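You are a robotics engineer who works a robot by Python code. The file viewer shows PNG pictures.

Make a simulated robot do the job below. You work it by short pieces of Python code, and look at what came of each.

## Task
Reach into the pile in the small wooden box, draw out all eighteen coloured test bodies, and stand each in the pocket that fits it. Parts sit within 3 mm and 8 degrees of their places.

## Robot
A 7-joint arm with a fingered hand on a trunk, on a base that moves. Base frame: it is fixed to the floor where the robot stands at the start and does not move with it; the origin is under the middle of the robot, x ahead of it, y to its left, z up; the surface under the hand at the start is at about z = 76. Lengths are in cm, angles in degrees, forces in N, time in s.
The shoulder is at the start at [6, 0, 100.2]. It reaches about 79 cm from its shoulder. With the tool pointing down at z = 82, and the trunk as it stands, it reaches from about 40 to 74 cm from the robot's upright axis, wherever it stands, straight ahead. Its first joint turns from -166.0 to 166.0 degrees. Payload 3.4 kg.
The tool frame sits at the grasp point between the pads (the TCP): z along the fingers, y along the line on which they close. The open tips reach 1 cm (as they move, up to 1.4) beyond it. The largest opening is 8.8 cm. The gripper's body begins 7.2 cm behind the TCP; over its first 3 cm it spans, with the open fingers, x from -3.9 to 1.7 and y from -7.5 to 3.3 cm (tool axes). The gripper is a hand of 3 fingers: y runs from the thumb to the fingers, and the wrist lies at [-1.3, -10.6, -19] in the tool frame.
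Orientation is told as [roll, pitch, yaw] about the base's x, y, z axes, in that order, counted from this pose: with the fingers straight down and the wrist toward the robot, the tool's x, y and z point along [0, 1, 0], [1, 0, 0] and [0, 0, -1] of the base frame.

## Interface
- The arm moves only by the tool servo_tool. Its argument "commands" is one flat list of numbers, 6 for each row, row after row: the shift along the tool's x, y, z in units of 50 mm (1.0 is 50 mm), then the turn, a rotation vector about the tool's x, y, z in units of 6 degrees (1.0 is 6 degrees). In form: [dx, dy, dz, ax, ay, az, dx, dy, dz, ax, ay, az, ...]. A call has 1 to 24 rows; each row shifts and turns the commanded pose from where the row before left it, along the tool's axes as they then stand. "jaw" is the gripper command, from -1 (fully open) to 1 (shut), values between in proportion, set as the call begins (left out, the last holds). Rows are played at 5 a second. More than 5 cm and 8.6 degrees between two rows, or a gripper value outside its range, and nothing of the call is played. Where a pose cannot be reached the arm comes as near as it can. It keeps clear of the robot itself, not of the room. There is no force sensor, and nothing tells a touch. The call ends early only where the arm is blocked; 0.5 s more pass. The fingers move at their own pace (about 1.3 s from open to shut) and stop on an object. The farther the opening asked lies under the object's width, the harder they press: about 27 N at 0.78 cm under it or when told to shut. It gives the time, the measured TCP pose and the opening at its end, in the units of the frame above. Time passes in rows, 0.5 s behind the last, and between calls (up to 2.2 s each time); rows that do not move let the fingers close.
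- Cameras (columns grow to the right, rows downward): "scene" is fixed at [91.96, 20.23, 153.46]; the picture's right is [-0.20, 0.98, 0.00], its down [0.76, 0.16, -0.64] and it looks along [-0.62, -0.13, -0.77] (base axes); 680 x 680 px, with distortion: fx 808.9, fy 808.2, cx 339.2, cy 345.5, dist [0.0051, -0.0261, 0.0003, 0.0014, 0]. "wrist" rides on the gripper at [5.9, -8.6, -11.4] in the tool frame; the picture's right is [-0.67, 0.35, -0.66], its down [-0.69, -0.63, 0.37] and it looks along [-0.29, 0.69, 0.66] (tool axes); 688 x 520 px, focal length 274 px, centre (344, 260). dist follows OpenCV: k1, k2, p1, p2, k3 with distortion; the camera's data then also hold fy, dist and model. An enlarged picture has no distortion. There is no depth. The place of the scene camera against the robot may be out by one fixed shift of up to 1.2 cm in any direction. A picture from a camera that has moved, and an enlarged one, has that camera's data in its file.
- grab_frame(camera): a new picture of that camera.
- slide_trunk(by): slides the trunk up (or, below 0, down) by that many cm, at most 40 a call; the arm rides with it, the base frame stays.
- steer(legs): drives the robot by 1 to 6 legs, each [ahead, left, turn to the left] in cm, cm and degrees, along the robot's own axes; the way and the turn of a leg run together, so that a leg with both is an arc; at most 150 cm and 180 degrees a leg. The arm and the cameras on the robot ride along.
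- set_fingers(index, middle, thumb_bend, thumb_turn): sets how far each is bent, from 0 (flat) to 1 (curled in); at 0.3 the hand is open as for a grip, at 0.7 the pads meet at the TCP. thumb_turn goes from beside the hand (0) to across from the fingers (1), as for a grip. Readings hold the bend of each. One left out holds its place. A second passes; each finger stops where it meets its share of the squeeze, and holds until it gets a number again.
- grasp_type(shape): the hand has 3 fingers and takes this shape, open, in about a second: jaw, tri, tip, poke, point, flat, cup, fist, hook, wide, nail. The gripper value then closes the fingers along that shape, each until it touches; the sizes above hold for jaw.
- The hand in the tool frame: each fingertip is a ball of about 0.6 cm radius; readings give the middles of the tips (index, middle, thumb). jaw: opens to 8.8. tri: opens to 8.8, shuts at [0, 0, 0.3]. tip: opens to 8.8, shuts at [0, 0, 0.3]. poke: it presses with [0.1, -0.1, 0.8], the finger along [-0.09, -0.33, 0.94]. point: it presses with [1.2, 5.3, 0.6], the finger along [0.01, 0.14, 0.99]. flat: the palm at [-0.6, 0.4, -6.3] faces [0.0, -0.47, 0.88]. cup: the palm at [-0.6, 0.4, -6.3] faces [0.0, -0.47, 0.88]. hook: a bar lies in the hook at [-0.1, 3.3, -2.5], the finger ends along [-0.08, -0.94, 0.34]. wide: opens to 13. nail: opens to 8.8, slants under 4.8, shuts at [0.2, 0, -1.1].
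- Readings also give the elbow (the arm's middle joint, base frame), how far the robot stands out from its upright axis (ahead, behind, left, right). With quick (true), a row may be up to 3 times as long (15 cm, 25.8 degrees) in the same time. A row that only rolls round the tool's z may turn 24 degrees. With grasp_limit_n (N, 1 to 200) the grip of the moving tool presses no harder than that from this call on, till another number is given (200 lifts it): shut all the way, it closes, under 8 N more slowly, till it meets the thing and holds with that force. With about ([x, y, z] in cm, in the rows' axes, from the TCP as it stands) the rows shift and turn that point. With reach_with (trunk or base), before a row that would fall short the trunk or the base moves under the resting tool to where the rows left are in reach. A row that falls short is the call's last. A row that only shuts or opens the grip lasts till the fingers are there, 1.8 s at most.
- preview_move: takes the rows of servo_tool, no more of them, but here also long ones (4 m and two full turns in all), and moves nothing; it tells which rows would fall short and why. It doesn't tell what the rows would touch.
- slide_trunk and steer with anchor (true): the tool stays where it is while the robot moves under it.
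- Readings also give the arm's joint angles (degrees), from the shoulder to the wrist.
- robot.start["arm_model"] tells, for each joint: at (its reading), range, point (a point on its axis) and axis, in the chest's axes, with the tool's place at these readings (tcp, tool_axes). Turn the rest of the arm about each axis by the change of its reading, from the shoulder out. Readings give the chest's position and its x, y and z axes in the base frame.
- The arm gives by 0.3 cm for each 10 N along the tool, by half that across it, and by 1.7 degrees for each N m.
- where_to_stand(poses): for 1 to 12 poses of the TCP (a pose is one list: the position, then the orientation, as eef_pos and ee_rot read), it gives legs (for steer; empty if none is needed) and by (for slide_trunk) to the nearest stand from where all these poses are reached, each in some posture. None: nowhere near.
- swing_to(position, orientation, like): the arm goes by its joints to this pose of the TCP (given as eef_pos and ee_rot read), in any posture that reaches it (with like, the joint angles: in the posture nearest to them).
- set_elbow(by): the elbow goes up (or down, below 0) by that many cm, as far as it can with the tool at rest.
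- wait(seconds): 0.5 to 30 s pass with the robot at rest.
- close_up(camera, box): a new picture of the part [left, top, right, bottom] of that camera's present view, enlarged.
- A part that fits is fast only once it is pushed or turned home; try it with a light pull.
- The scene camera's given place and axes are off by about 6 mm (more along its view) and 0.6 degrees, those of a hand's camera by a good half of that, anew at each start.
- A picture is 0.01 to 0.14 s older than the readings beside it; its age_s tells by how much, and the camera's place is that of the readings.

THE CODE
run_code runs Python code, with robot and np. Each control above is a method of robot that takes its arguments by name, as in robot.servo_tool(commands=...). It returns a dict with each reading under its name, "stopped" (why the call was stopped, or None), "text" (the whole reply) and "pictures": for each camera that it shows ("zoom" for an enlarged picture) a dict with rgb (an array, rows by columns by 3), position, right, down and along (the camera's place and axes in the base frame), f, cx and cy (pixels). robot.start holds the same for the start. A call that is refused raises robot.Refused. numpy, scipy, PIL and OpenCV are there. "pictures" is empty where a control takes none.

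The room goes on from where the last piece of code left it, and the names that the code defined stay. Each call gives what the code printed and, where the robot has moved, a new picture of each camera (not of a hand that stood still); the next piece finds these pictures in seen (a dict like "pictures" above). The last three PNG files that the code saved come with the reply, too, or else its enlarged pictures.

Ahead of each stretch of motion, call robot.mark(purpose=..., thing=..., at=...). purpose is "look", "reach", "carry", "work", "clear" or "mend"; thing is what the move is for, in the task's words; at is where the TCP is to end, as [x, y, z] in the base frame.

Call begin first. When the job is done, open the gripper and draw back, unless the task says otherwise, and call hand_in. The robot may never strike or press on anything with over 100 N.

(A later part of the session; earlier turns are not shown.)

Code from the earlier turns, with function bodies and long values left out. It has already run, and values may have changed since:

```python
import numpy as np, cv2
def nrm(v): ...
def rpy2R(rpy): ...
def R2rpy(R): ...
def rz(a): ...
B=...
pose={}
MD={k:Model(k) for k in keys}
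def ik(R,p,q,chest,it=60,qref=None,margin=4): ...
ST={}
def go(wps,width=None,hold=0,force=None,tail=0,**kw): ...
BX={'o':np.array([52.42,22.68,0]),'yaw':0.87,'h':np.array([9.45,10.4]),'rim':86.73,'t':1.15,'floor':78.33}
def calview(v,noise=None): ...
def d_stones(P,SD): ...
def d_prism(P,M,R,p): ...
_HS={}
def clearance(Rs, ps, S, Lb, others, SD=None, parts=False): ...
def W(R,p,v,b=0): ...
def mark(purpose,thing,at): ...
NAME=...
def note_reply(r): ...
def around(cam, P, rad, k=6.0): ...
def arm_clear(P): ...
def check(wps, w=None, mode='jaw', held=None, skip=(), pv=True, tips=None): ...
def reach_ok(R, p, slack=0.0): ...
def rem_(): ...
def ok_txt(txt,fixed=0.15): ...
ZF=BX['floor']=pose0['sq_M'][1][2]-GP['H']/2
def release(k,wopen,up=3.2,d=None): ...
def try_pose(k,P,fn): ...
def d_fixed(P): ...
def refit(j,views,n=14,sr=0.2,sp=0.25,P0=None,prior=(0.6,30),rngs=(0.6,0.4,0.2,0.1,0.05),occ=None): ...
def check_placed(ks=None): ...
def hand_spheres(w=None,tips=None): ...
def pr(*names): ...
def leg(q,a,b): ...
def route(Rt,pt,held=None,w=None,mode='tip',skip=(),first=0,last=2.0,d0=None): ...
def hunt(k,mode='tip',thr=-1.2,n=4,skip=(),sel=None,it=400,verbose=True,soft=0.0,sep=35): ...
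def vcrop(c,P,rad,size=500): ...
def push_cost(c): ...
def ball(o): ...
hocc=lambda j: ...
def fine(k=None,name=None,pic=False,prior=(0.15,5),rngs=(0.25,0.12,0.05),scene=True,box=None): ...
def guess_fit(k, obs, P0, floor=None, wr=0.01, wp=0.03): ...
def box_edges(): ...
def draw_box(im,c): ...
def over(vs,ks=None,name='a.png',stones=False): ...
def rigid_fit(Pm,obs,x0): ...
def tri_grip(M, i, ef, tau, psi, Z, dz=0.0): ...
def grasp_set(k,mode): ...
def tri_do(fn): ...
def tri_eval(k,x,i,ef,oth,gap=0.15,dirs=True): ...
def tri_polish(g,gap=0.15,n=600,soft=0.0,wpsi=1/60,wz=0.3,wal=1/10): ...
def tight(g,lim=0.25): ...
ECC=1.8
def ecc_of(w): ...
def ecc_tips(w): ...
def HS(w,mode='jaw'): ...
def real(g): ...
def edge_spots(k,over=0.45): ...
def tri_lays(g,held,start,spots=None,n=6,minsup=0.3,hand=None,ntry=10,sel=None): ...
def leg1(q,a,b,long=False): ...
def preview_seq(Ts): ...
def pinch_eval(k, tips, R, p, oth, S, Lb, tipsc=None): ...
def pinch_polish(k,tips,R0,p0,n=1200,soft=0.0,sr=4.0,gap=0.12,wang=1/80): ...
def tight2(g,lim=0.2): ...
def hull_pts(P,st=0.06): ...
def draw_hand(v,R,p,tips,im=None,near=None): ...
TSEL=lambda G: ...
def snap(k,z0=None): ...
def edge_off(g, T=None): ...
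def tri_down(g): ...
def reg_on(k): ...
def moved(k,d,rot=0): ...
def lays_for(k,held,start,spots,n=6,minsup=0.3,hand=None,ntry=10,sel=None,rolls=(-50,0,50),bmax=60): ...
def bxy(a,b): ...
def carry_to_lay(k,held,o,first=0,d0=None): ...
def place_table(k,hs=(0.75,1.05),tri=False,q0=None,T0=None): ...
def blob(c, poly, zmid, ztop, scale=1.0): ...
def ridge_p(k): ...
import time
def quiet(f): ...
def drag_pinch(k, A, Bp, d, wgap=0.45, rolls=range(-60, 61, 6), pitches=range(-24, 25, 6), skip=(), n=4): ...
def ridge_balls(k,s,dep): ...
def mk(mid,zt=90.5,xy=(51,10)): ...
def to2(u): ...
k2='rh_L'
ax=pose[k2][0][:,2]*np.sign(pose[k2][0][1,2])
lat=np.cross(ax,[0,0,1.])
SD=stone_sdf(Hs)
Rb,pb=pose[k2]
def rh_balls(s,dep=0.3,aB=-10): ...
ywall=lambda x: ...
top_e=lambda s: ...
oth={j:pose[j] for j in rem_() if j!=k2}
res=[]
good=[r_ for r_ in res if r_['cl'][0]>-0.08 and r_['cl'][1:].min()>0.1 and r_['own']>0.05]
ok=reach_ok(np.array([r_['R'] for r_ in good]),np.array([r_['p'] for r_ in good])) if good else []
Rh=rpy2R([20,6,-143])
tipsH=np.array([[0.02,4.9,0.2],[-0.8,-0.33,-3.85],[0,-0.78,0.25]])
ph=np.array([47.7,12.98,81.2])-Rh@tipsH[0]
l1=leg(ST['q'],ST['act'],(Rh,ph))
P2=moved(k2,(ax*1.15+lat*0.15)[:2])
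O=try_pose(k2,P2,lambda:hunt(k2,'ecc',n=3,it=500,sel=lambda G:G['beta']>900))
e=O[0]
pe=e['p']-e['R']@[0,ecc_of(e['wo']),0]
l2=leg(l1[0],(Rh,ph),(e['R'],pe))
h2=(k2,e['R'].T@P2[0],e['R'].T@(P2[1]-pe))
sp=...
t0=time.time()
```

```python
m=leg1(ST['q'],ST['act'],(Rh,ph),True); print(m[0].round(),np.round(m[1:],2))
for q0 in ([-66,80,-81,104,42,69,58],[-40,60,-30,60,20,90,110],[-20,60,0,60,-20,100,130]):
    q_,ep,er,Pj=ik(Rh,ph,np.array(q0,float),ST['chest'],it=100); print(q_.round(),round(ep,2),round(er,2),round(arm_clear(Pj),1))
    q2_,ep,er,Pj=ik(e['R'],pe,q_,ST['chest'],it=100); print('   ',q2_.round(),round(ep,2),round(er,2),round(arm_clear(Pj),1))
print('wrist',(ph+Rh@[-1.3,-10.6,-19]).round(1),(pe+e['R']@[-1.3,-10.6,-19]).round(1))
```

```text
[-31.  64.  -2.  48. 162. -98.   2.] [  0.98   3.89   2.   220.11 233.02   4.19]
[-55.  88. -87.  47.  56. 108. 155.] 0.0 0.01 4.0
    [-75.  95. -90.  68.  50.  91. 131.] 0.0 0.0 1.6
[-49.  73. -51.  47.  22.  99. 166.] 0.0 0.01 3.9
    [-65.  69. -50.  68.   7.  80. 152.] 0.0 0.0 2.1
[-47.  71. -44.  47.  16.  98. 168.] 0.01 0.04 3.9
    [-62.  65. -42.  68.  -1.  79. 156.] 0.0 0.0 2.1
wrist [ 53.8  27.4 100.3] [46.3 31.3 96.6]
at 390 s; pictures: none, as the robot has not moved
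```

```python
ESG=[1]
def ecc_of(w): return ESG[0]*min(ECC,w/2+0.6-0.75)
def set_ecc(sg):
    ESG[0]=sg
    for key in [a for a in _HS if a[1]=='ecc']: del _HS[key]
set_ecc(-1); print(ecc_tips(4.1).round(2))
for a,b,rot in [(0.5,0.1,0),(0.8,0.1,0),(1.1,0.15,0),(1.4,0.3,0)]:
    P2=moved(k2,(ax*a+lat*b)[:2],rot); O=quiet(lambda:try_pose(k2,P2,lambda:hunt(k2,'ecc',n=3,it=400,sel=lambda G:G['beta']>900)))
    for e in O[:2]: print((a,b),'pc %.2f'%e['pc'],e['parts'].round(2),'al %.0f mg %.2f beta %.0f'%(e['al'],e['mg'],e['beta']),R2rpy(e['R']).round(),e['p'].round(1))
res=[]
for yt,zt in ((-4.45,0.15),(-5.0,0.1)):
    tips=np.array([[0.02,0.78,0.3],[-0.8,-0.33,-3.85],[0,yt,zt]]); S,Lb=hand_spheres(tips=tips); far=np.linalg.norm(S[:,:3]-tips[2],axis=1)>0.9
    for ya in range(10,101,10):
        for ro in range(-46,31,8):
            for pi_ in range(-24,17,4):
                R=rpy2R([ro,pi_,ya]); rel=(S[:,:3]-tips[2])@R.T; low=rel[:,2]+80.7<BX['rim']+0.8*S[:,3]
                need=np.max((S[:,3]-rel[:,1])[low])
                if need>0.85: continue
                e_=top_e(-0.45); c0=np.array([e_[0]-0.1,ywall(e_[0])+need,0]); off=-(c0-e_)@ax+0.05; c0[2]=e_[2]+np.sqrt(max(0.36-max(off,0)**2,0))-0.03
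                path=np.array([c0,c0+[0,0.05,-0.3]+ax*0.0,c0+ax*1.0+[0,0,-0.5]])-R@tips[2]
                cl=clearance(np.array([R]*3),path,S,Lb,oth,SD,parts=True).min(0); own=(d_prism(S[far,:3]@R.T+path[0],MD[k2],Rb,pb)-S[far,3]).min()
                res.append(dict(yi=yt,rpy=(ro,pi_,ya),R=R,p=path[0],need=need,off=off,cl=cl,own=own,tips=tips))
good=[r_ for r_ in res if r_['cl'][0]>-0.08 and r_['cl'][1:].min()>0.1 and r_['own']>0.05]; good.sort(key=lambda r_:-r_['off']); print(len(res),len(good))
ok=reach_ok(np.array([r_['R'] for r_ in good]),np.array([r_['p'] for r_ in good])) if good else []
for yi in (-4.45,-5.0):
    for r_ in [r_ for r_,a in zip(good,ok) if a and r_['yi']==yi][:7]: print(yi,r_['rpy'],'need %.2f off %.2f'%(r_['need'],r_['off']),r_['cl'].round(2),'own %.2f'%r_['own'])
```

```text
[[ 0.02  0.85  0.3 ]
 [-0.8  -0.33 -3.85]
 [ 0.   -4.47  0.21]]
(0.5, 0.1) pc 3.68 [-0.16  0.45  0.29] al 14 mg 0.21 beta 999 [ 0.  1. 61.] [48.9 15.2 80.3]
(0.5, 0.1) pc 22.75 [-1.16  1.25  0.26] al 3 mg 0.43 beta 999 [   1.   -0. -107.] [49.7 14.9 80.3]
(0.8, 0.1) pc -1.52 [0.1  0.52 0.29] al 13 mg 0.26 beta 999 [-2.  0. 61.] [49.  15.5 80.3]
(0.8, 0.1) pc -1.14 [0.08 0.28 0.31] al 12 mg 0.23 beta 999 [-12.   0.  62.] [49.  15.5 80.5]
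(1.1, 0.15) pc -3.05 [0.26 0.84 0.26] al 7 mg 0.39 beta 999 [-2. -0. 65.] [49.2 15.7 80.3]
(1.4, 0.3) pc -3.48 [0.33 1.33 0.29] al 2 mg 0.46 beta 999 [-2. -1. 69.] [49.5 15.9 80.3]
(1.4, 0.3) pc 6.42 [-0.08 -0.03 -0.03] al 16 mg 0.20 beta 999 [  29.  -10. -118.] [49.3 16.2 80.1]
1267 258
-4.45 (-30, -16, 10) need 0.60 off 0.26 [0.   0.18 1.58] own 0.78
-4.45 (-22, -20, 10) need 0.60 off 0.26 [0.   0.16 1.63] own 0.84
-4.45 (-22, -16, 10) need 0.60 off 0.26 [0.   0.23 1.56] own 0.85
-4.45 (-22, -12, 10) need 0.60 off 0.26 [0.   0.31 1.18] own 0.85
-4.45 (-22, -8, 10) need 0.60 off 0.26 [0.   0.38 0.8 ] own 0.86
-4.45 (-22, -4, 10) need 0.60 off 0.26 [0.   0.41 0.42] own 0.86
-4.45 (-14, -24, 10) need 0.60 off 0.26 [0.   0.12 1.61] own 0.87
-5.0 (-30, -24, 10) need 0.60 off 0.26 [0.   0.25 1.65] own 0.82
-5.0 (-30, -20, 10) need 0.60 off 0.26 [0.   0.32 1.65] own 0.82
-5.0 (-22, -24, 10) need 0.60 off 0.26 [0.   0.27 1.65] own 0.88
-5.0 (-22, -20, 10) need 0.60 off 0.26 [0.   0.34 1.65] own 0.89
-5.0 (-22, -16, 10) need 0.60 off 0.26 [0.   0.41 1.65] own 0.89
-5.0 (-22, -12, 10) need 0.60 off 0.26 [0.   0.4  1.25] own 0.89
-5.0 (-22, -8, 10) need 0.60 off 0.26 [0.   0.4  0.83] own 0.88
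at 390 s; pictures: none, as the robot has not moved
```

```python
for ya in (20,30,40,50,60,70):
    c_=[r_ for r_,a in zip(good,ok) if a and r_['yi']==-4.45 and r_['rpy'][2]==ya]; c_.sort(key=lambda r_:-r_['off']-0.1*min(r_['cl'][1:].min(),0.35))
    for r_ in c_[:2]: print(r_['rpy'],'need %.2f off %.2f'%(r_['need'],r_['off']),r_['cl'].round(2),'own %.2f'%r_['own'])
P2=moved(k2,(ax*1.3+lat*0.2)[:2]); O=try_pose(k2,P2,lambda:hunt(k2,'ecc',n=1,it=500,sel=lambda G:G['beta']>900)); e=O[0]
pe=e['p']-e['R']@[0,ecc_of(e['wo']),0]; l2=leg(ST['q'],ST['act'],(e['R'],pe)); print(l2[0].round(),np.round(l2[1:],2))
h2=(k2,e['R'].T@P2[0],e['R'].T@(P2[1]-pe))
t0=time.time(); L=lays_for(k2,h2,(l2[0],(e['R'],pe)),sp,hand=hand_spheres(tips=ecc_tips(4.3))); print(time.time()-t0)
```

```text
(-22, -4, 20) need 0.60 off 0.26 [0.   0.38 0.42] own 0.86
(-14, -8, 20) need 0.60 off 0.26 [0.   0.38 0.78] own 0.91
(-14, -4, 30) need 0.60 off 0.26 [0.   0.4  0.44] own 0.69
(-14, -8, 30) need 0.60 off 0.26 [0.   0.34 0.8 ] own 0.91
(-6, -4, 40) need 0.63 off 0.24 [0.01 0.48 0.36] own 0.45
(-14, -12, 40) need 0.63 off 0.24 [0.01 0.26 1.07] own 0.92
(-14, -12, 50) need 0.67 off 0.19 [0.01 0.25 0.93] own 0.94
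(-14, -8, 50) need 0.68 off 0.18 [0.01 0.29 0.6 ] own 0.94
(2, 0, 60) need 0.72 off 0.14 [0.01 0.57 0.4 ] own 0.89
(-6, -4, 60) need 0.72 off 0.14 [0.01 0.44 0.57] own 0.98
(-14, -8, 70) need 0.75 off 0.12 [0.   0.25 0.42] own 0.96
(-6, -4, 70) need 0.76 off 0.12 [0.   0.43 0.11] own 0.98
rh_L pc -3.46 [0.3  0.99 0.25] al 5 mg 0.45 beta 999 [-4. -1. 67.] [49.3 15.8 80.3]
[ -12.   34.   -2.  105.   66.   33. -112.] [  0.     4.     9.13 102.12  42.65  33.23]
[ 48.8 -20.7] lay [-4. -1. 87.] sup 0.7 total 0.81 rh_L tip cost 0.39 cl 0.30 al 9 cv 0 mg 0.60/0.45 beta 40 h 0.75 w 2.38 lift 0.1 pick [-50  21   1] place [ 40   0 -37]
      [  24.   56.  -19.   66.   48.   86. -141.] [-43.  57. -62. 112.  41.  10. -58.] [ 14.  41. -29. 112. 114.  48. -79.]
[ 51.8 -20.9] lay [-4. -1. 87.] sup 0.7 total 0.82 rh_L tip cost 0.41 cl 0.40 al 8 cv 0 mg 0.90/0.31 beta 35 h 1.05 w 2.38 lift 0.1 pick [-55  21   1] place [ 35   0 -37]
      [  25.   63.  -18.   53.   49.   90. -136.] [-43.  66. -65. 104.  45.  13. -58.] [  8.  41. -34. 112. 114.  45. -78.]
[ 51.8 -20.2] lay [-4. -1. 87.] sup 0.3 total 0.83 rh_L tip cost 0.44 cl 0.37 al 8 cv 0 mg 0.90/0.31 beta 40 h 1.05 w 2.38 lift 0.1 pick [-50  21   1] place [ 40   0 -37]
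      [  24.   61.  -18.   55.   49.   89. -136.] [-41.  61. -63. 103.  40.  15. -54.] [ 15.  41. -28. 112. 114.  48. -79.]
[43.8 -7.8] lay [-4. -1. 87.] sup 0.6 total 1.29 rh_L tip cost 0.72 cl 0.39 al 9 cv 0 mg 1.25/0.45 beta 45 h 1.40 w 2.38 lift 0.1 pick [-45  21   1] place [ 45   0 -37]
      [  11.   34.  -16.  104.   50.   68. -144.] [-61.  41. -57. 123. -22.  18.  13.] [ 62.  43.  23. 111. 103.  29. -92.]
[ 51.8 -20.9] lay [-4. -1. -3.] sup 0.7 total 1.32 rh_L tip cost 0.94 cl 0.33 al 9 cv 0 mg 0.60/0.45 beta -45 h 0.75 w 2.38 lift 0.1 pick [ 45  21 -89] place [-45   0  38]
      [ 13.  36. -19. 101.  76.  23. -90.] [ -7.  35. -38. 121. 140.  17. -43.] [ -39.   80.  -77.  124.  148.   71. -156.]
[43.8 -6.8] lay [-4. -1. 87.] sup 0.4 total 1.72 rh_L tip cost 1.13 cl 0.38 al 10 cv 0 mg 0.60/0.62 beta -50 h 0.75 w 2.38 lift 0.1 pick [40 21  1] place [-50   0  38]
      [  10.   33.  -16.  105.   50.   67. -143.] [  8.  38. -29. 108.  69.  63. -60.] [ -38.   72.  -71.  125.  152.   66. -170.]
12.954807758331299
at 390 s; pictures: none, as the robot has not moved
```

```python
release('tri_S',2.6,up=3.2)
k=k2; Rh=rpy2R([-10,-6,38]); tipsH=np.array([[0.02,0.85,0.3],[-0.8,-0.33,-3.85],[0,-4.47,0.18]])
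e_=top_e(-0.45); c0=np.array([e_[0]-0.1,ywall(e_[0])+0.64,81.17]); hov=c0+[0,0.45,1.6]-Rh@tipsH[2]
wps=route(Rh,hov,w=2.6); txt=check(wps,w=2.6,mode='tip'); assert ok_txt(txt,0.0)
cl=clearance(Rh[None],hov[None],*hand_spheres(tips=tipsH),dict(pose),SD,parts=True)[0]; print(cl.round(2)); assert cl.min()>0.25
mark('reach',NAME[k],c0-Rh@tipsH[2]); go(wps)
r=robot.set_fingers(index=0.69,thumb_bend=0.345); note_reply(r); print(r['fingertips'],r.get('fingers'))
c=fine(k,prior=(0.2,5),pic=True); check_placed(['tri_S','sq_M'])
```

```text
rows 3 hand: fixed 0.52@0% bodies 0.29@0% stones 9.00@0% | ik 0.02 arm 3.9 q [29, 44, 5, 86, 58, 59, -168]
5 rows t 392.3  at [57.67 -7.73 83.82] [-36.7, -0.8, 95.1] w 2.58 | act-cmd [ 0.    0.26 -0.26] [-0.26 -0.18  0.06] q [26, 44, 1, 86, 61, 60, -169] chest 100.36
path height 89.5 room 1.51
rows 11 hand: fixed 1.22@98% bodies 1.68@0% stones 2.57@98% | ik 0.02 arm 4.0 q [-17, 22, -2, 119, 117, 9, -139] | every row is in reach
[0.48 0.94 2.64]
11 rows t 395.2  at [51.28 16.05 83.55] [-10.0, -5.8, 37.7] w 2.58 | act-cmd [ 0.16  0.12 -0.12] [-0.37 -0.16 -0.31] q [25, 31, 46, 118, 65, -11, -101] chest 100.29
[[0.24, 1.43, 0.31], [-0.7, -0.25, -3.9], [-0.21, -3.07, 0.35]] None
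cam {'n': 123, 'inl': 0.88, 'rot': array([0.13, 0.21, 0.21]), 'sh': array([-0.05, -0.01,  0.  ])}
rh_L moved [-0.02 -0.05  0.03] [ 0.  -0.6  0.2] {'inl': [0.38, 0.44], 'med': 0.0052}
tri_S off [ 0.04 -0.   -0.03] [ 0.3  0.  -1.9] [0.47]
sq_M off [-0.08  0.01 -0.08] [0.3 0.  0. ] [0.53]
at 396 s; pictures: scene, wrist, a.png
```

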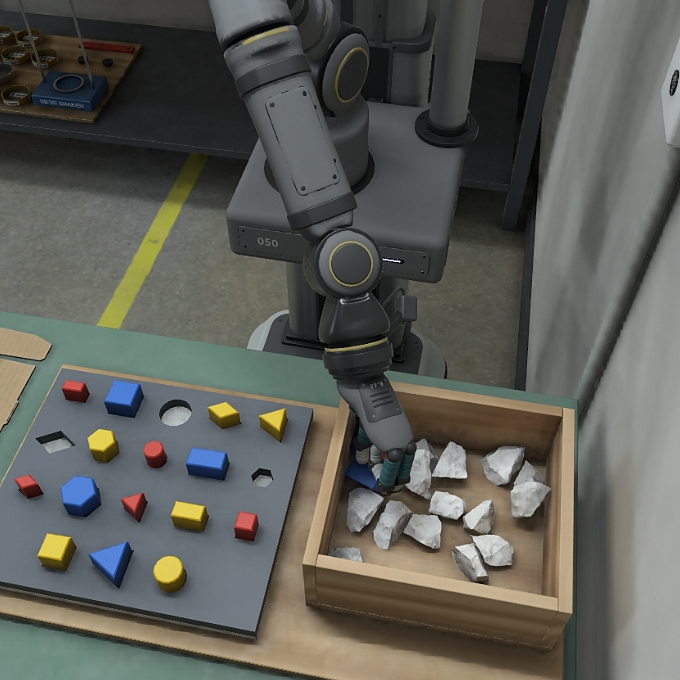

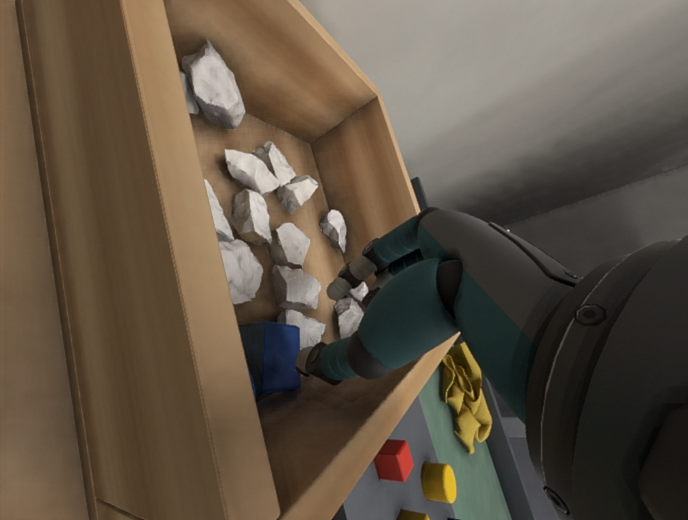

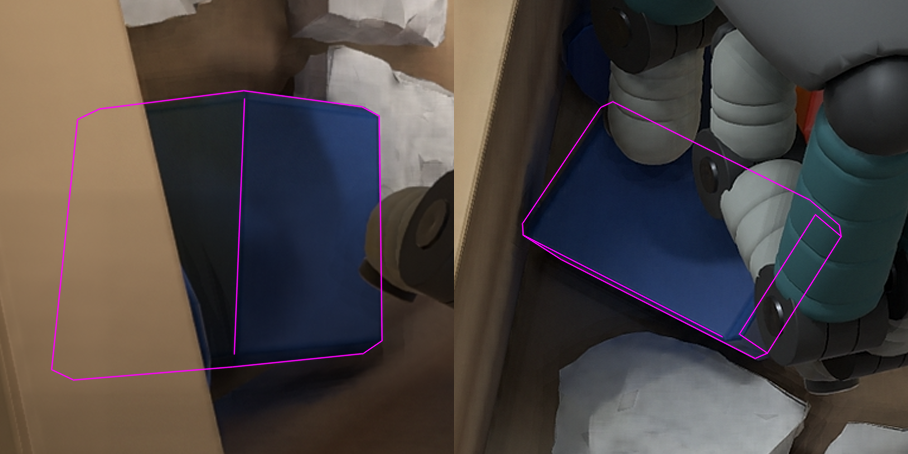

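```python
print(r['text'][-900:]); r2=robot.grab_frame(camera='wrist'); print({a:v for a,v in r2.items() if a not in('pictures','text')})
```

```text
time: 396.4
eef_pos: [51.08, 16.24, 83.45]
ee_rot: [-9.9, -5.8, 37.7]
width: 3.03
shape: fingers
bend: [0.63, 0.93, 0.48, 1.0]
fingertips: [[0.24, 1.43, 0.31], [-0.7, -0.25, -3.9], [-0.21, -3.07, 0.35]]
joint angles: [25.1, 31.2, 46.6, 118.0, 65.1, -10.7, -100.9]
elbow: [21.31, -3.94, 121.75]
trunk travel left (down, up): [-47.7, 11.3]
robot x, y, heading: [-0.02, 0.15, 0.0]
stands out: [54.6, 24.5, 23.7, 23.7]
chest position: [-0.04, 0.01, 100.29]
chest axes: [[1.0, 0.0, 0.0002], [0.0, 1.0, -0.0006], [-0.0002, 0.0006, 1.0]]
{'stopped': None, 'taken': ''}
at 396 s; pictures: none, as the robot has not moved
```

```python
Rb,pb=pose[k]; ax=Rb[:,2]*np.sign(Rb[1,2]); lat=np.cross(ax,[0,0,1.])
e_=top_e(-0.45); c0=np.array([e_[0]-0.1,ywall(e_[0])+0.64,e_[2]+0.53])
r=go([W(Rh,c0+[0,0.25,0.55]-Rh@tipsH[2],1.0)]); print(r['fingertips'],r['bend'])
c=fine(k,prior=(0.1,3)); R_,p_=ST['act']; tb=lambda i:ST['act'][0]@np.array(ST['r']['fingertips'][i])+ST['act'][1]
print(tb(2).round(2),c0.round(2))
cs=calview(around('scene',c0,4)); vs=[vcrop(c,c0,3,650),vcrop(cs,c0,3,650)]; over(vs,[k]); pr('show_ball')
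```

```text
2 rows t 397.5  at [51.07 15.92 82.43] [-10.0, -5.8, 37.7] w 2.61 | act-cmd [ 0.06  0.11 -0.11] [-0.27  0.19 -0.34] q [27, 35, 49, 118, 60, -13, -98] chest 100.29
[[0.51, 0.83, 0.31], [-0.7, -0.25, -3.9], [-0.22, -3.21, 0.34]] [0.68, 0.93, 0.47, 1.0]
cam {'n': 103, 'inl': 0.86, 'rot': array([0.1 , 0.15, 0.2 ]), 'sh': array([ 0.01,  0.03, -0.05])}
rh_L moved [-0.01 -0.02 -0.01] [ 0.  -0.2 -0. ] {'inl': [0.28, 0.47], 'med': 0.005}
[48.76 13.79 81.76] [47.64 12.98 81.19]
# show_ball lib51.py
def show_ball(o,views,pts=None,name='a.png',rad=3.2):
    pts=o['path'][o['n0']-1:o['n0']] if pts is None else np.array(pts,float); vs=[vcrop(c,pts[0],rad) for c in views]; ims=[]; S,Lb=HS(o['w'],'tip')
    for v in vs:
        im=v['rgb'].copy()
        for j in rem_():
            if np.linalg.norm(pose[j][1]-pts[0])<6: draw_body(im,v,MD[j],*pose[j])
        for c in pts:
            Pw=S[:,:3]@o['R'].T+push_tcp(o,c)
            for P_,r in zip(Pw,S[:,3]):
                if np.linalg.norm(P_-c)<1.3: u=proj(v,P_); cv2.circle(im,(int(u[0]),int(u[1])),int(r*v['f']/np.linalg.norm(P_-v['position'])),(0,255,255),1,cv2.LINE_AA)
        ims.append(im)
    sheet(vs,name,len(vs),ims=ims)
at 397 s; pictures: scene, wrist, a.png
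```

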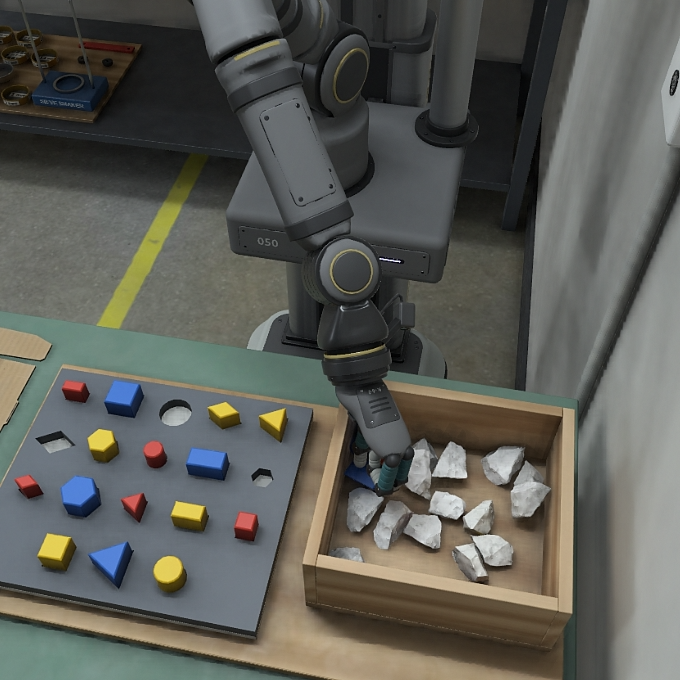

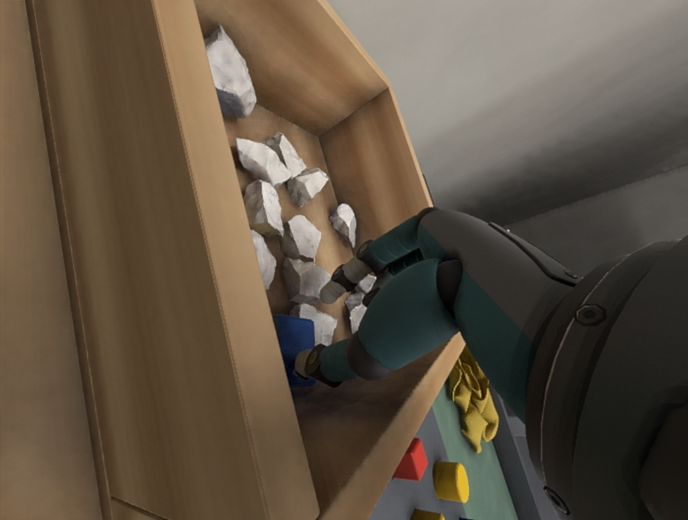

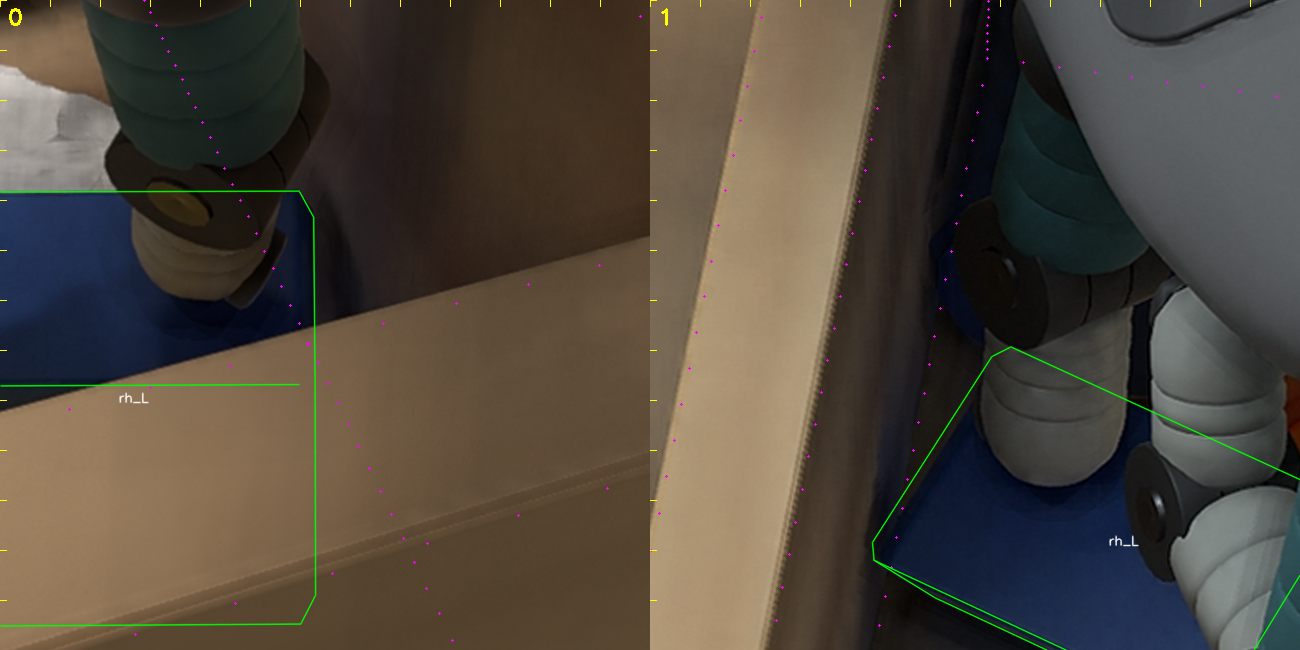

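```python
r=robot.set_fingers(thumb_bend=0.345); note_reply(r); print(r['fingertips'],r['bend'],r['eef_pos'])
c=fine(k,prior=(0.1,3)); print(tb(2).round(2),c0.round(2))
cs=calview(around('scene',c0+[0,0,2],6)); vs=[vcrop(c,c0,3,650),vcrop(cs,c0+[0,0,2],5,650)]; over(vs,[k])
```

```text
[[0.5, 0.71, 0.34], [-0.7, -0.25, -3.9], [-0.35, -4.29, 0.23]] [0.69, 0.93, 0.34, 1.0] [51.12, 16.0, 82.31]
cam {'n': 99, 'inl': 0.86, 'rot': array([0.12, 0.16, 0.2 ]), 'sh': array([ 0.  ,  0.04, -0.06])}
rh_L moved [ 0.    0.02 -0.  ] [ 0.2  0.  -0. ] {'inl': [0.22, 0.48], 'med': 0.0062}
[47.95 13.08 81.77] [47.64 12.98 81.19]
at 399 s; pictures: scene, wrist, a.png
```

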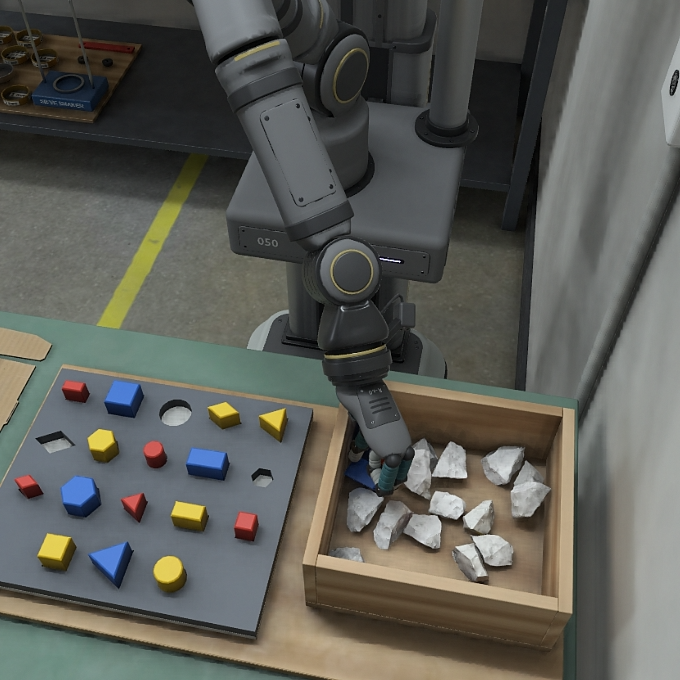

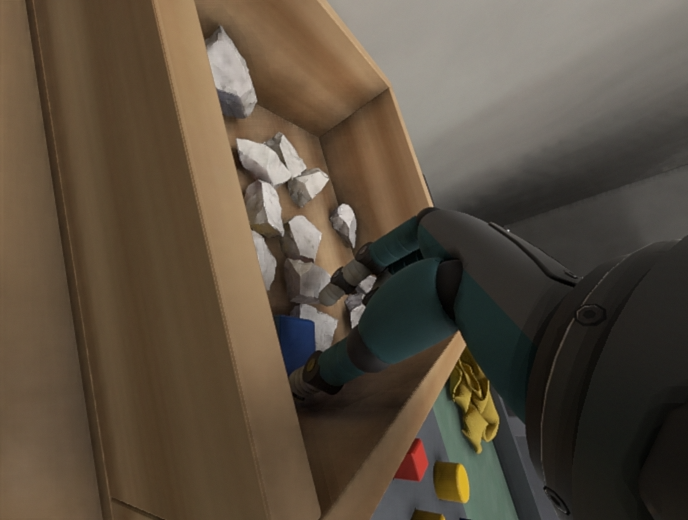

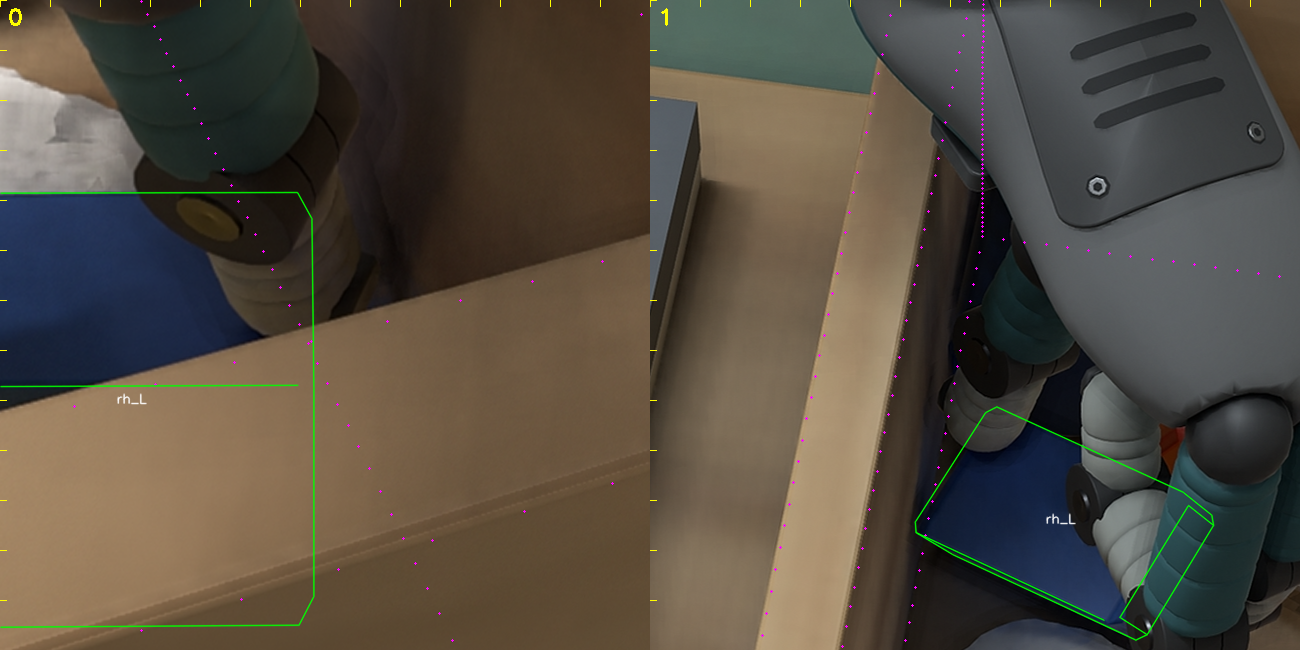

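```python
tT=np.array(ST['r']['fingertips'][2]); Rb,pb=pose[k]; e_=top_e(-0.45)
c1=np.array([e_[0]-0.08,ywall(e_[0])+0.66,0]); 
zs=np.arange(80.6,81.6,0.01); dz=np.array([d_prism(np.array([[c1[0],c1[1],z]]),MD[k],Rb,pb)[0] for z in zs]); zc=zs[np.argmin(np.abs(dz-0.6))]; print('touch at',zc.round(2),e_.round(2)); c1[2]=zc-0.2
dR=ax*1.4+lat*0.1
wps=[W(Rh,c1+[0,0.02,0.45]-Rh@tT,0.6,0.1),W(Rh,c1-Rh@tT,0.4)]; check(wps+[W(Rh,c1+dR-Rh@tT,0.4)],skip=(k,),pv=False)
r=go(wps); print(r['fingertips'],tb(2).round(2))
mark('work',NAME[k],c1+dR-Rh@tT); R_,p_=ST['act']; r=go([W(R_,p_+dR+[0,0,-0.04],0.35)]); print(r['fingertips'],tb(2).round(2))
UNSURE={k}; c=fine(None); R_,p_=ST['act']; cs=calview(around('scene',pose[k][1],5)); old=pose[k]
refit(k,[c,cs],P0=moved(k,(dR*0.8)[:2]),sp=0.4,floor=ZF,occ=hocc(k))
over([vcrop(c,pose[k][1],4,650),vcrop(cs,pose[k][1],4,650)])
```

```text
touch at 81.22 [47.73 13.08 80.64]
rows 6 hand: fixed 0.05@33% bodies 0.43@33% stones 0.58@83% | ik 0.01 arm 4.0 q [27, 38, 50, 118, 57, -16, -97]
2 rows t 399.7  at [50.69 16.1  81.79] [-10.2, -6.2, 37.6] w 3.84 | act-cmd [-0.    0.36 -0.02] [-0.08 -0.01 -0.62] q [29, 37, 52, 120, 55, -16, -95] chest 100.23
[[0.5, 0.71, 0.34], [-0.7, -0.25, -3.9], [-0.33, -4.6, 0.23]] [47.31 13.04 81.11]
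4 rows t 400.9  at [51.37 17.25 81.61] [-10.2, -6.2, 37.8] w 4.13 | act-cmd [ 0.14  0.22 -0.16] [-0.32  0.01 -0.45] q [26, 37, 50, 117, 58, -16, -96] chest 100.22
[[0.5, 0.71, 0.34], [-0.7, -0.25, -3.9], [-0.54, -4.81, 0.09]] [47.93 13.89 81.11]
cam {'n': 44, 'inl': 1.0, 'rot': array([-0.02,  0.05, -0.07]), 'sh': array([-0.06, -0.03, -0.05])}
rh_L [49.18 15.62 79.43] moved [ 0.45  0.97 -0.03] 1 {'inl': [0.23, 0.54], 'med': 0.0072} lowest -0.03
at 401 s; pictures: scene, wrist, a.png
```

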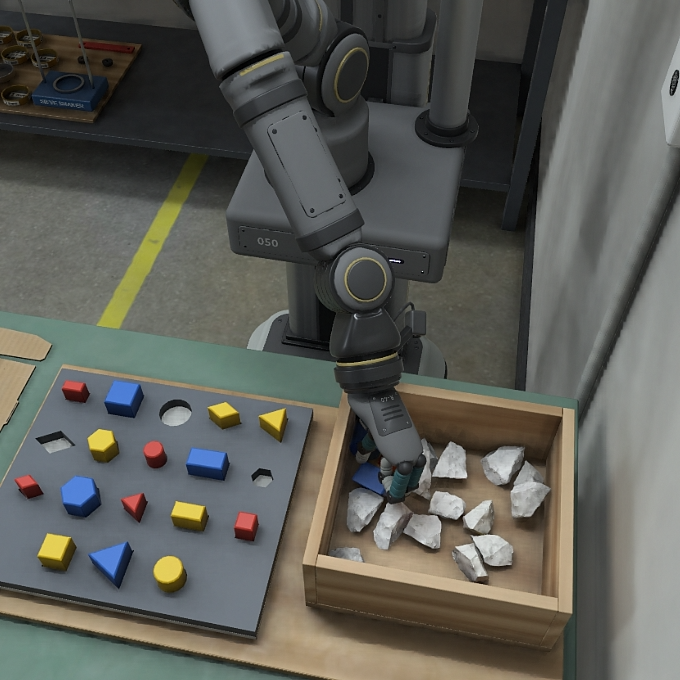

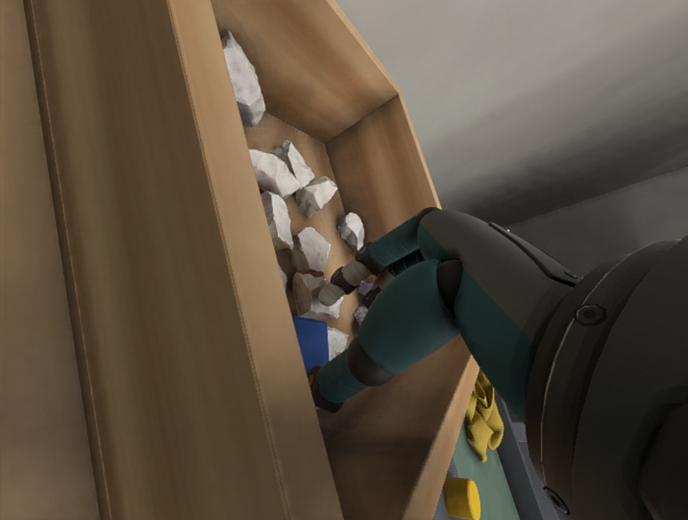

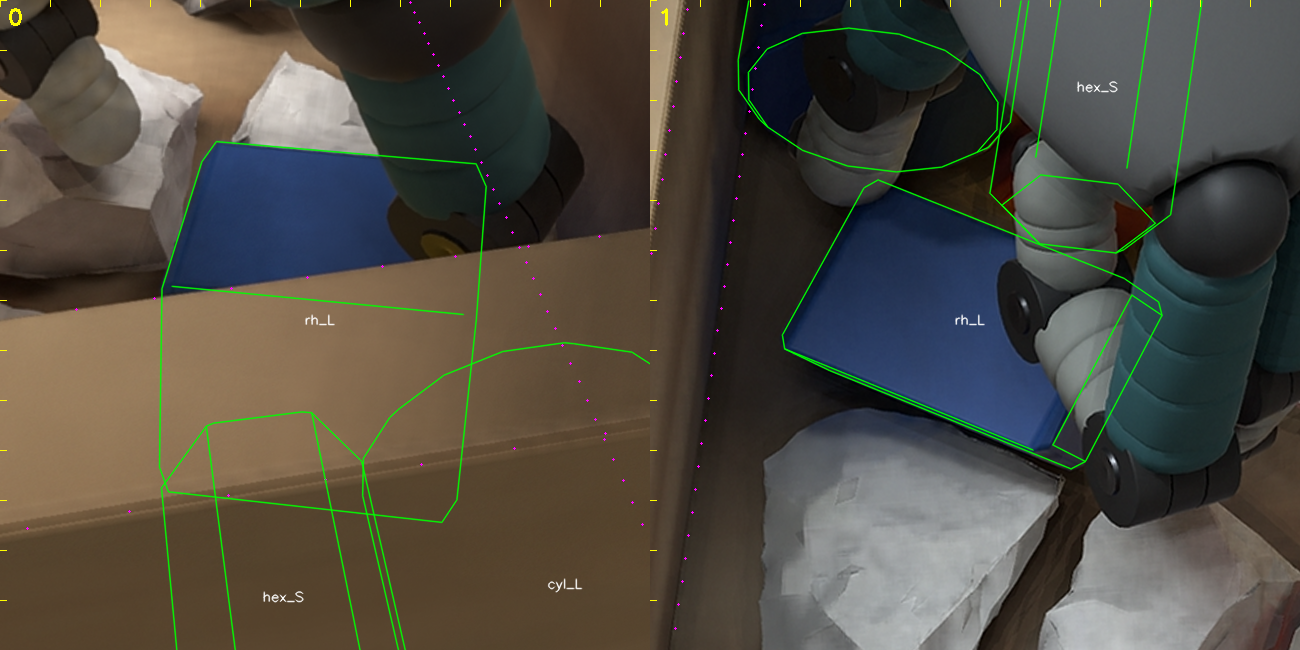

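```python
snap(k,ZF); pr('pinch_eval')
for tt in ([-0.35,-4.45,0.22],[-0.4,-4.7,0.15]):
    tips=np.array([[0.5,0.71,0.34],[-0.7,-0.25,-3.9],tt]); R0=rpy2R([-3,0,76]); Rb,pb=pose[k]
    ax=Rb[:,2]*np.sign(Rb[1,2]); lat=np.cross(ax,[0,0,1.]); p0=pb+[0,0,0.55]+lat*0.1-R0@(tips[0]+tips[2])/2
    e=pinch_polish(k,tips,R0,p0,n=900)
S,Lb=hand_spheres(tips=tips); Pw=S[:,:3]@e['R'].T+e['p']; ds=d_stones(Pw,SD)-S[:,3]; df=d_fixed(Pw)-S[:,3]
for i in np.where((ds<0.35)|(df<0.35))[0]: print(Lb[i],S[i].round(1),Pw[i].round(2),'st %.2f fix %.2f'%(ds[i],df[i]))
```

```text
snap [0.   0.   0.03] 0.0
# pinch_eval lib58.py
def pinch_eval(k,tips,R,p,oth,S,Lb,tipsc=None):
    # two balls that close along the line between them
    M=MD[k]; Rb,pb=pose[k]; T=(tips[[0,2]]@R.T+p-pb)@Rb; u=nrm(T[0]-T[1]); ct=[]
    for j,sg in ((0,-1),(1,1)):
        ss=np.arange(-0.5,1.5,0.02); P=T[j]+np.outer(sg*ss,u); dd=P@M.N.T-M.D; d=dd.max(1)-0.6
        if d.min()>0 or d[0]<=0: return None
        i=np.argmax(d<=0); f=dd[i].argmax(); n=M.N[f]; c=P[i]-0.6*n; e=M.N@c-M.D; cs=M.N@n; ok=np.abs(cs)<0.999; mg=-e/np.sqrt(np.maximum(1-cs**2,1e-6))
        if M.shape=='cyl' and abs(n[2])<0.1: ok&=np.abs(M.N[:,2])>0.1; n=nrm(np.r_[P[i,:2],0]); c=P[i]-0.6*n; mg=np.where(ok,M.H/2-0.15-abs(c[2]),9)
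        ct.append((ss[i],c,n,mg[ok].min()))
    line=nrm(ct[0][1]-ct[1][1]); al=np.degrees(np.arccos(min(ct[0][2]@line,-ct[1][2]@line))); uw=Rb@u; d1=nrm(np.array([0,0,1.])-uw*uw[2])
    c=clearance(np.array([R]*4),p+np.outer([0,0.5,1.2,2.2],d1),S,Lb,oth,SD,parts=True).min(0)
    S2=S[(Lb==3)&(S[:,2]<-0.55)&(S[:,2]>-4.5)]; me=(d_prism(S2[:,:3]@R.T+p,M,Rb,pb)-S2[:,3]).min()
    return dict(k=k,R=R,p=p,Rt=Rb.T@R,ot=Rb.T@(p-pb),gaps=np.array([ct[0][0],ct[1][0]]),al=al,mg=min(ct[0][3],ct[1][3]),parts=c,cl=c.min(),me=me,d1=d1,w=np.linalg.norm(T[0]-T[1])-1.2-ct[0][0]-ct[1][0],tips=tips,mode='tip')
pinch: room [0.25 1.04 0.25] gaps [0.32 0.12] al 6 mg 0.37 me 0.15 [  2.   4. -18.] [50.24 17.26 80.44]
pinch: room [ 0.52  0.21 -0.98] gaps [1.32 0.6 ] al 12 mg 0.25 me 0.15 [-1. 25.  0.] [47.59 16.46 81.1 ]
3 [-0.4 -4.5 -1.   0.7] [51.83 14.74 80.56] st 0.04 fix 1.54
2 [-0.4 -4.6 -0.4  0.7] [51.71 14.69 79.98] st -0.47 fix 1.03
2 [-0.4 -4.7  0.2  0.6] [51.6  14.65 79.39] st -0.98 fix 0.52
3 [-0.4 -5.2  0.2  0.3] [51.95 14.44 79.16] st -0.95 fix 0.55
at 401 s; pictures: none, as the robot has not moved
```

```python
oth={j:pose[j] for j in rem_() if j!=k}; print(Rb.round(2),pb.round(2),ax.round(2))
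tips=np.array([[0.5,0.71,0.34],[-0.7,-0.25,-3.9],[-0.35,-4.45,0.22]]); S,Lb=hand_spheres(tips=tips)
for ya in (52,57,62,67,72):
    R0=rpy2R([-3,0,ya]); p0=pb+[0,0,0.55]+lat*0.1-R0@(tips[0]+tips[2])/2; e=pinch_eval(k,tips,R0,p0,oth,S,Lb); u=R0@nrm(tips[0]-tips[2])
    print(ya,'pinch dir %.0f'%np.degrees(np.arctan2(u[1],u[0])), None if e is None else (e['parts'].round(2),e['gaps'].round(2),round(e['al']),round(e['mg'],2),round(e['me'],2)))
```

```text
[[ 0.5  -0.81  0.31]
 [-0.17  0.27  0.95]
 [-0.85 -0.53  0.  ]] [49.18 15.62 79.46] [0.31 0.95 0.  ]
52 pinch dir -146 (array([-0.57, -1.17, -0.1 ]), array([-0.12, -0.34]), 30, np.float64(-0.12), np.float64(0.05))
57 pinch dir -89 (array([-1.34,  0.95, -0.48]), array([0.08, 0.08]), 25, np.float64(0.08), np.float64(0.1))
62 pinch dir -27 (array([-1.35, -0.78, -0.54]), array([0.46, 0.8 ]), 37, np.float64(0.46), np.float64(0.92))
67 pinch dir 40 (array([ 0.65,  0.03, -0.47]), array([-0.2 , -0.04]), 35, np.float64(-0.13), np.float64(0.04))
72 pinch dir 112 (array([ 0.  ,  0.46, -0.86]), array([-0.04, -0.26]), 25, np.float64(-0.06), np.float64(-0.12))
at 401 s; pictures: none, as the robot has not moved
```

```python
pr('rpy2R','R2rpy')
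R0=np.array([[0,1,0],[1,0,0],[0,0,-1.]]).T
print(R2rpy(ST['act'][0]).round(1),ST['r']['ee_rot'])
for tt in ([-0.35,-4.45,0.22],[-0.4,-4.7,0.15]):
    tips=np.array([[0.5,0.71,0.34],[-0.7,-0.25,-3.9],tt]); Rs0=rpy2R([-3,0,60]); ps0=pb+[0,0,0.55]+lat*0.1-Rs0@(tips[0]+tips[2])/2
    e=pinch_polish(k,tips,Rs0,ps0,n=900)
    S,Lb=hand_spheres(tips=tips); Pw=S[:,:3]@e['R'].T+e['p']; ds=d_stones(Pw,SD)-S[:,3]; df=d_fixed(Pw)-S[:,3]
    for i in np.where((ds<0.3)|(df<0.3))[0]: print(Lb[i],S[i].round(1),Pw[i].round(2),'st %.2f fix %.2f'%(ds[i],df[i]))
```

```text
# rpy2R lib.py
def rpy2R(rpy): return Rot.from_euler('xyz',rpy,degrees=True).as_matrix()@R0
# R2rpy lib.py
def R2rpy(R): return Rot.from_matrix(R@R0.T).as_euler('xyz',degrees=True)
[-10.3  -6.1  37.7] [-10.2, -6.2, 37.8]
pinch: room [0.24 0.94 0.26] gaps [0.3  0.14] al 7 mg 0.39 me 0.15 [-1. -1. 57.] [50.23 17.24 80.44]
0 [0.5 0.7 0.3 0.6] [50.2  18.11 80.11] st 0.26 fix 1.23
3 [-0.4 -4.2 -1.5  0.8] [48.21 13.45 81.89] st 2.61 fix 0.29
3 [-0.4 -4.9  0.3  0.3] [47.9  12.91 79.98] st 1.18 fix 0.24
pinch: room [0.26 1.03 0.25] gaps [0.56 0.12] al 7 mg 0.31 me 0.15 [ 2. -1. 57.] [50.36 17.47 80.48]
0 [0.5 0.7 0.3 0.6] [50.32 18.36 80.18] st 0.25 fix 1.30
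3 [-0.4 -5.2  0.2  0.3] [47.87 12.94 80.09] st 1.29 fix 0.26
at 401 s; pictures: none, as the robot has not moved
```

```python
tips=np.array([[0.5,0.71,0.34],[-0.7,-0.25,-3.9],[-0.35,-4.5,0.2]]); e=quiet(lambda:pinch_polish(k,tips,rpy2R([-1,-1,57]),np.array([50.25,17.28,80.45]),n=600)); print(e['parts'].round(2),e['gaps'].round(2),R2rpy(e['R']).round())
R_,p_=ST['act']; wps=[W(R_,p_+[-0.1,-0.25,0.45],0.8,0.15),W(e['R'],e['p']+[0,0.03,1.35],1.0)]
check(wps,tips=tips,skip=(k,)); mark('reach',NAME[k],e['p']); r=go(wps); print(r['fingertips'],r['bend'])
c=fine(k,prior=(0.2,4),pic=True); UNSURE=set(); snap(k,ZF)
tips=np.array(r['fingertips']); Rb,pb=pose[k]; e=pinch_polish(k,tips,Rb@e['Rt'],Rb@e['ot']+pb,n=600,wang=1/15)
```

```text
[0.25 1.02 0.25] [0.36 0.12] [ 1. -1. 58.]
rows 6 hand: fixed 0.28@94% bodies 0.73@0% stones 0.40@0% | ik 0.02 arm 4.0 q [2, 32, 13, 105, 53, 28, -94] | every row is in reach
6 rows t 402.7  at [50.16 17.39 81.75] [0.7, -1.4, 58.2] w 4.02 | act-cmd [-0.03  0.27 -0.25] [-0.43 -0.25 -0.16] q [0, 32, 12, 105, 55, 28, -95] chest 100.23
[[0.5, 0.71, 0.34], [-0.7, -0.25, -3.9], [-0.48, -4.67, 0.11]] [0.69, 0.93, 0.36, 1.0]
cam {'n': 66, 'inl': 1.0, 'rot': array([-0.04,  0.02,  0.05]), 'sh': array([0.05, 0.02, 0.06])}
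rh_L moved [0.04 0.03 0.  ] [-0.1 -0.5 -0.3] {'inl': [0.4, 0.52], 'med': 0.0054}
snap [ 0.  0. -0.] 0.5
pinch: room [0.25 1.18 0.25] gaps [0.56 0.12] al 5 mg 0.32 me 0.16 [ 1. -2. 57.] [50.39 17.5  80.44]
at 403 s; pictures: scene, wrist, a.png
```

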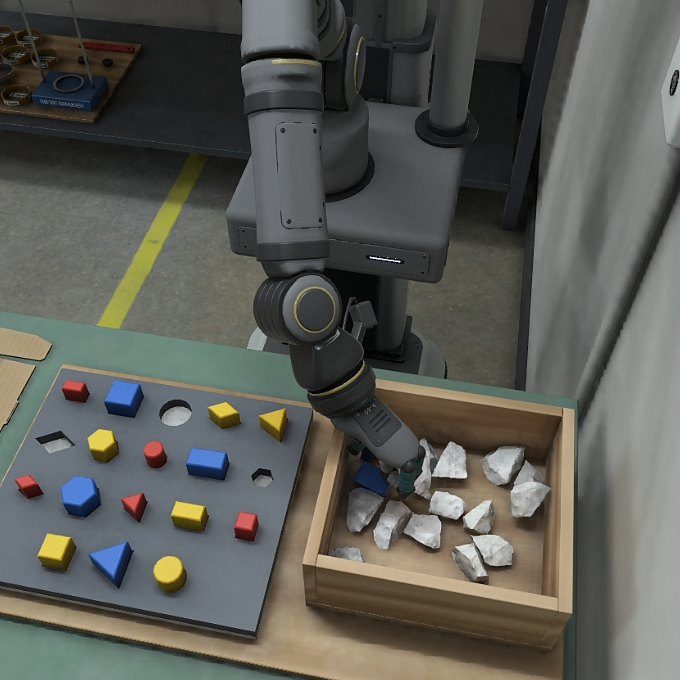

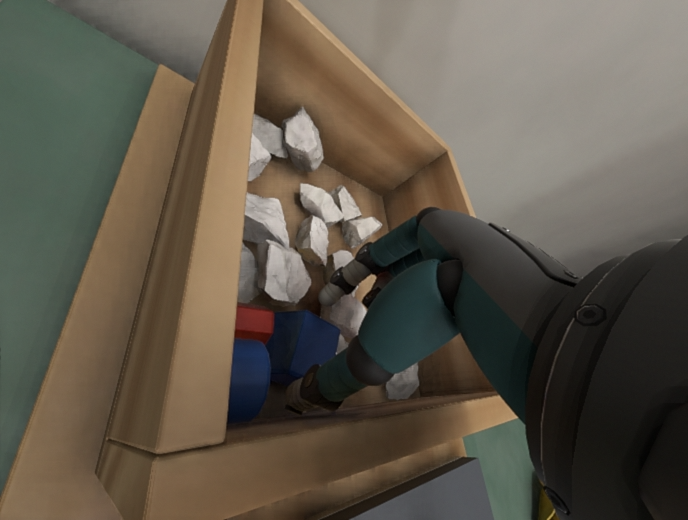

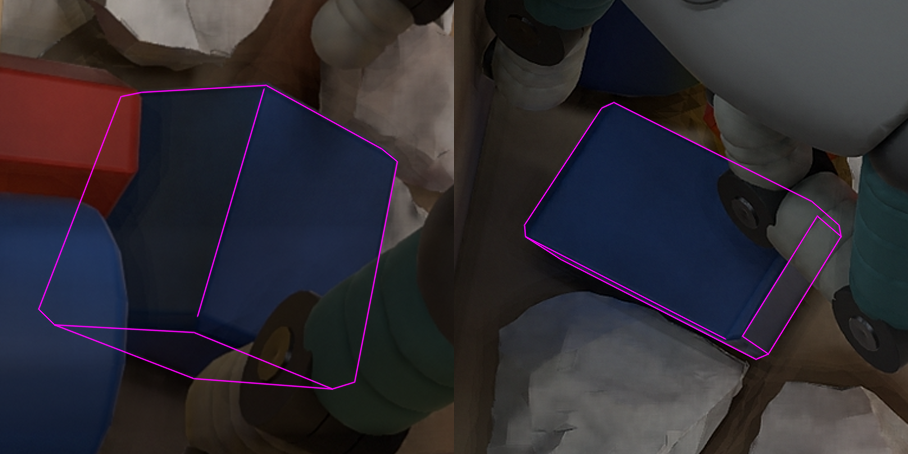

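```python
r=go([W(e['R'],e['p']+[0,0,0.8],0.8,0.2),W(e['R'],e['p']+[0,0,-0.03],0.5)],force=8); print(r['fingertips'],r['bend'])
c=fine(k,prior=(0.1,3),pic=True); R_,p_=ST['act']; tips=np.array(r['fingertips']); S,Lb=hand_spheres(tips=tips)
e2=pinch_eval(k,tips,R_,p_,oth,S,Lb); print((p_-e['p']).round(2),None if e2 is None else (e2['parts'].round(2),e2['gaps'].round(2),round(e2['al']),round(e2['mg'],2),round(e2['me'],2)))
print([(((tb(i)-pose[k][1])@np.array([lat,ax,[0,0,1]]).T).round(2)) for i in (0,2)])
```

```text
3 rows t 403.7  at [50.44 17.36 80.35] [1.5, -1.7, 57.4] w 4.02 | act-cmd [ 0.08  0.14 -0.25] [-0.22  0.13 -0.14] q [1, 35, 13, 105, 57, 26, -97] chest 100.23
[[0.5, 0.71, 0.34], [-0.7, -0.25, -3.9], [-0.48, -4.67, 0.11]] [0.69, 0.93, 0.36, 1.0]
cam {'n': 58, 'inl': 1.0, 'rot': array([-0.05,  0.05,  0.03]), 'sh': array([-0.02,  0.07,  0.06])}
rh_L moved [0.   0.   0.01] [ 0.1 -0.7 -0.1] {'inl': [0.4, 0.57], 'med': 0.0062}
[ 0.03 -0.08 -0.03] (array([0.18, 1.21, 0.3 ]), array([0.5 , 0.18]), 5, np.float64(0.34), np.float64(0.17))
[array([0.26, 2.88, 0.64]), array([-0.11, -2.58,  0.69])]
at 404 s; pictures: scene, wrist, a.png
```

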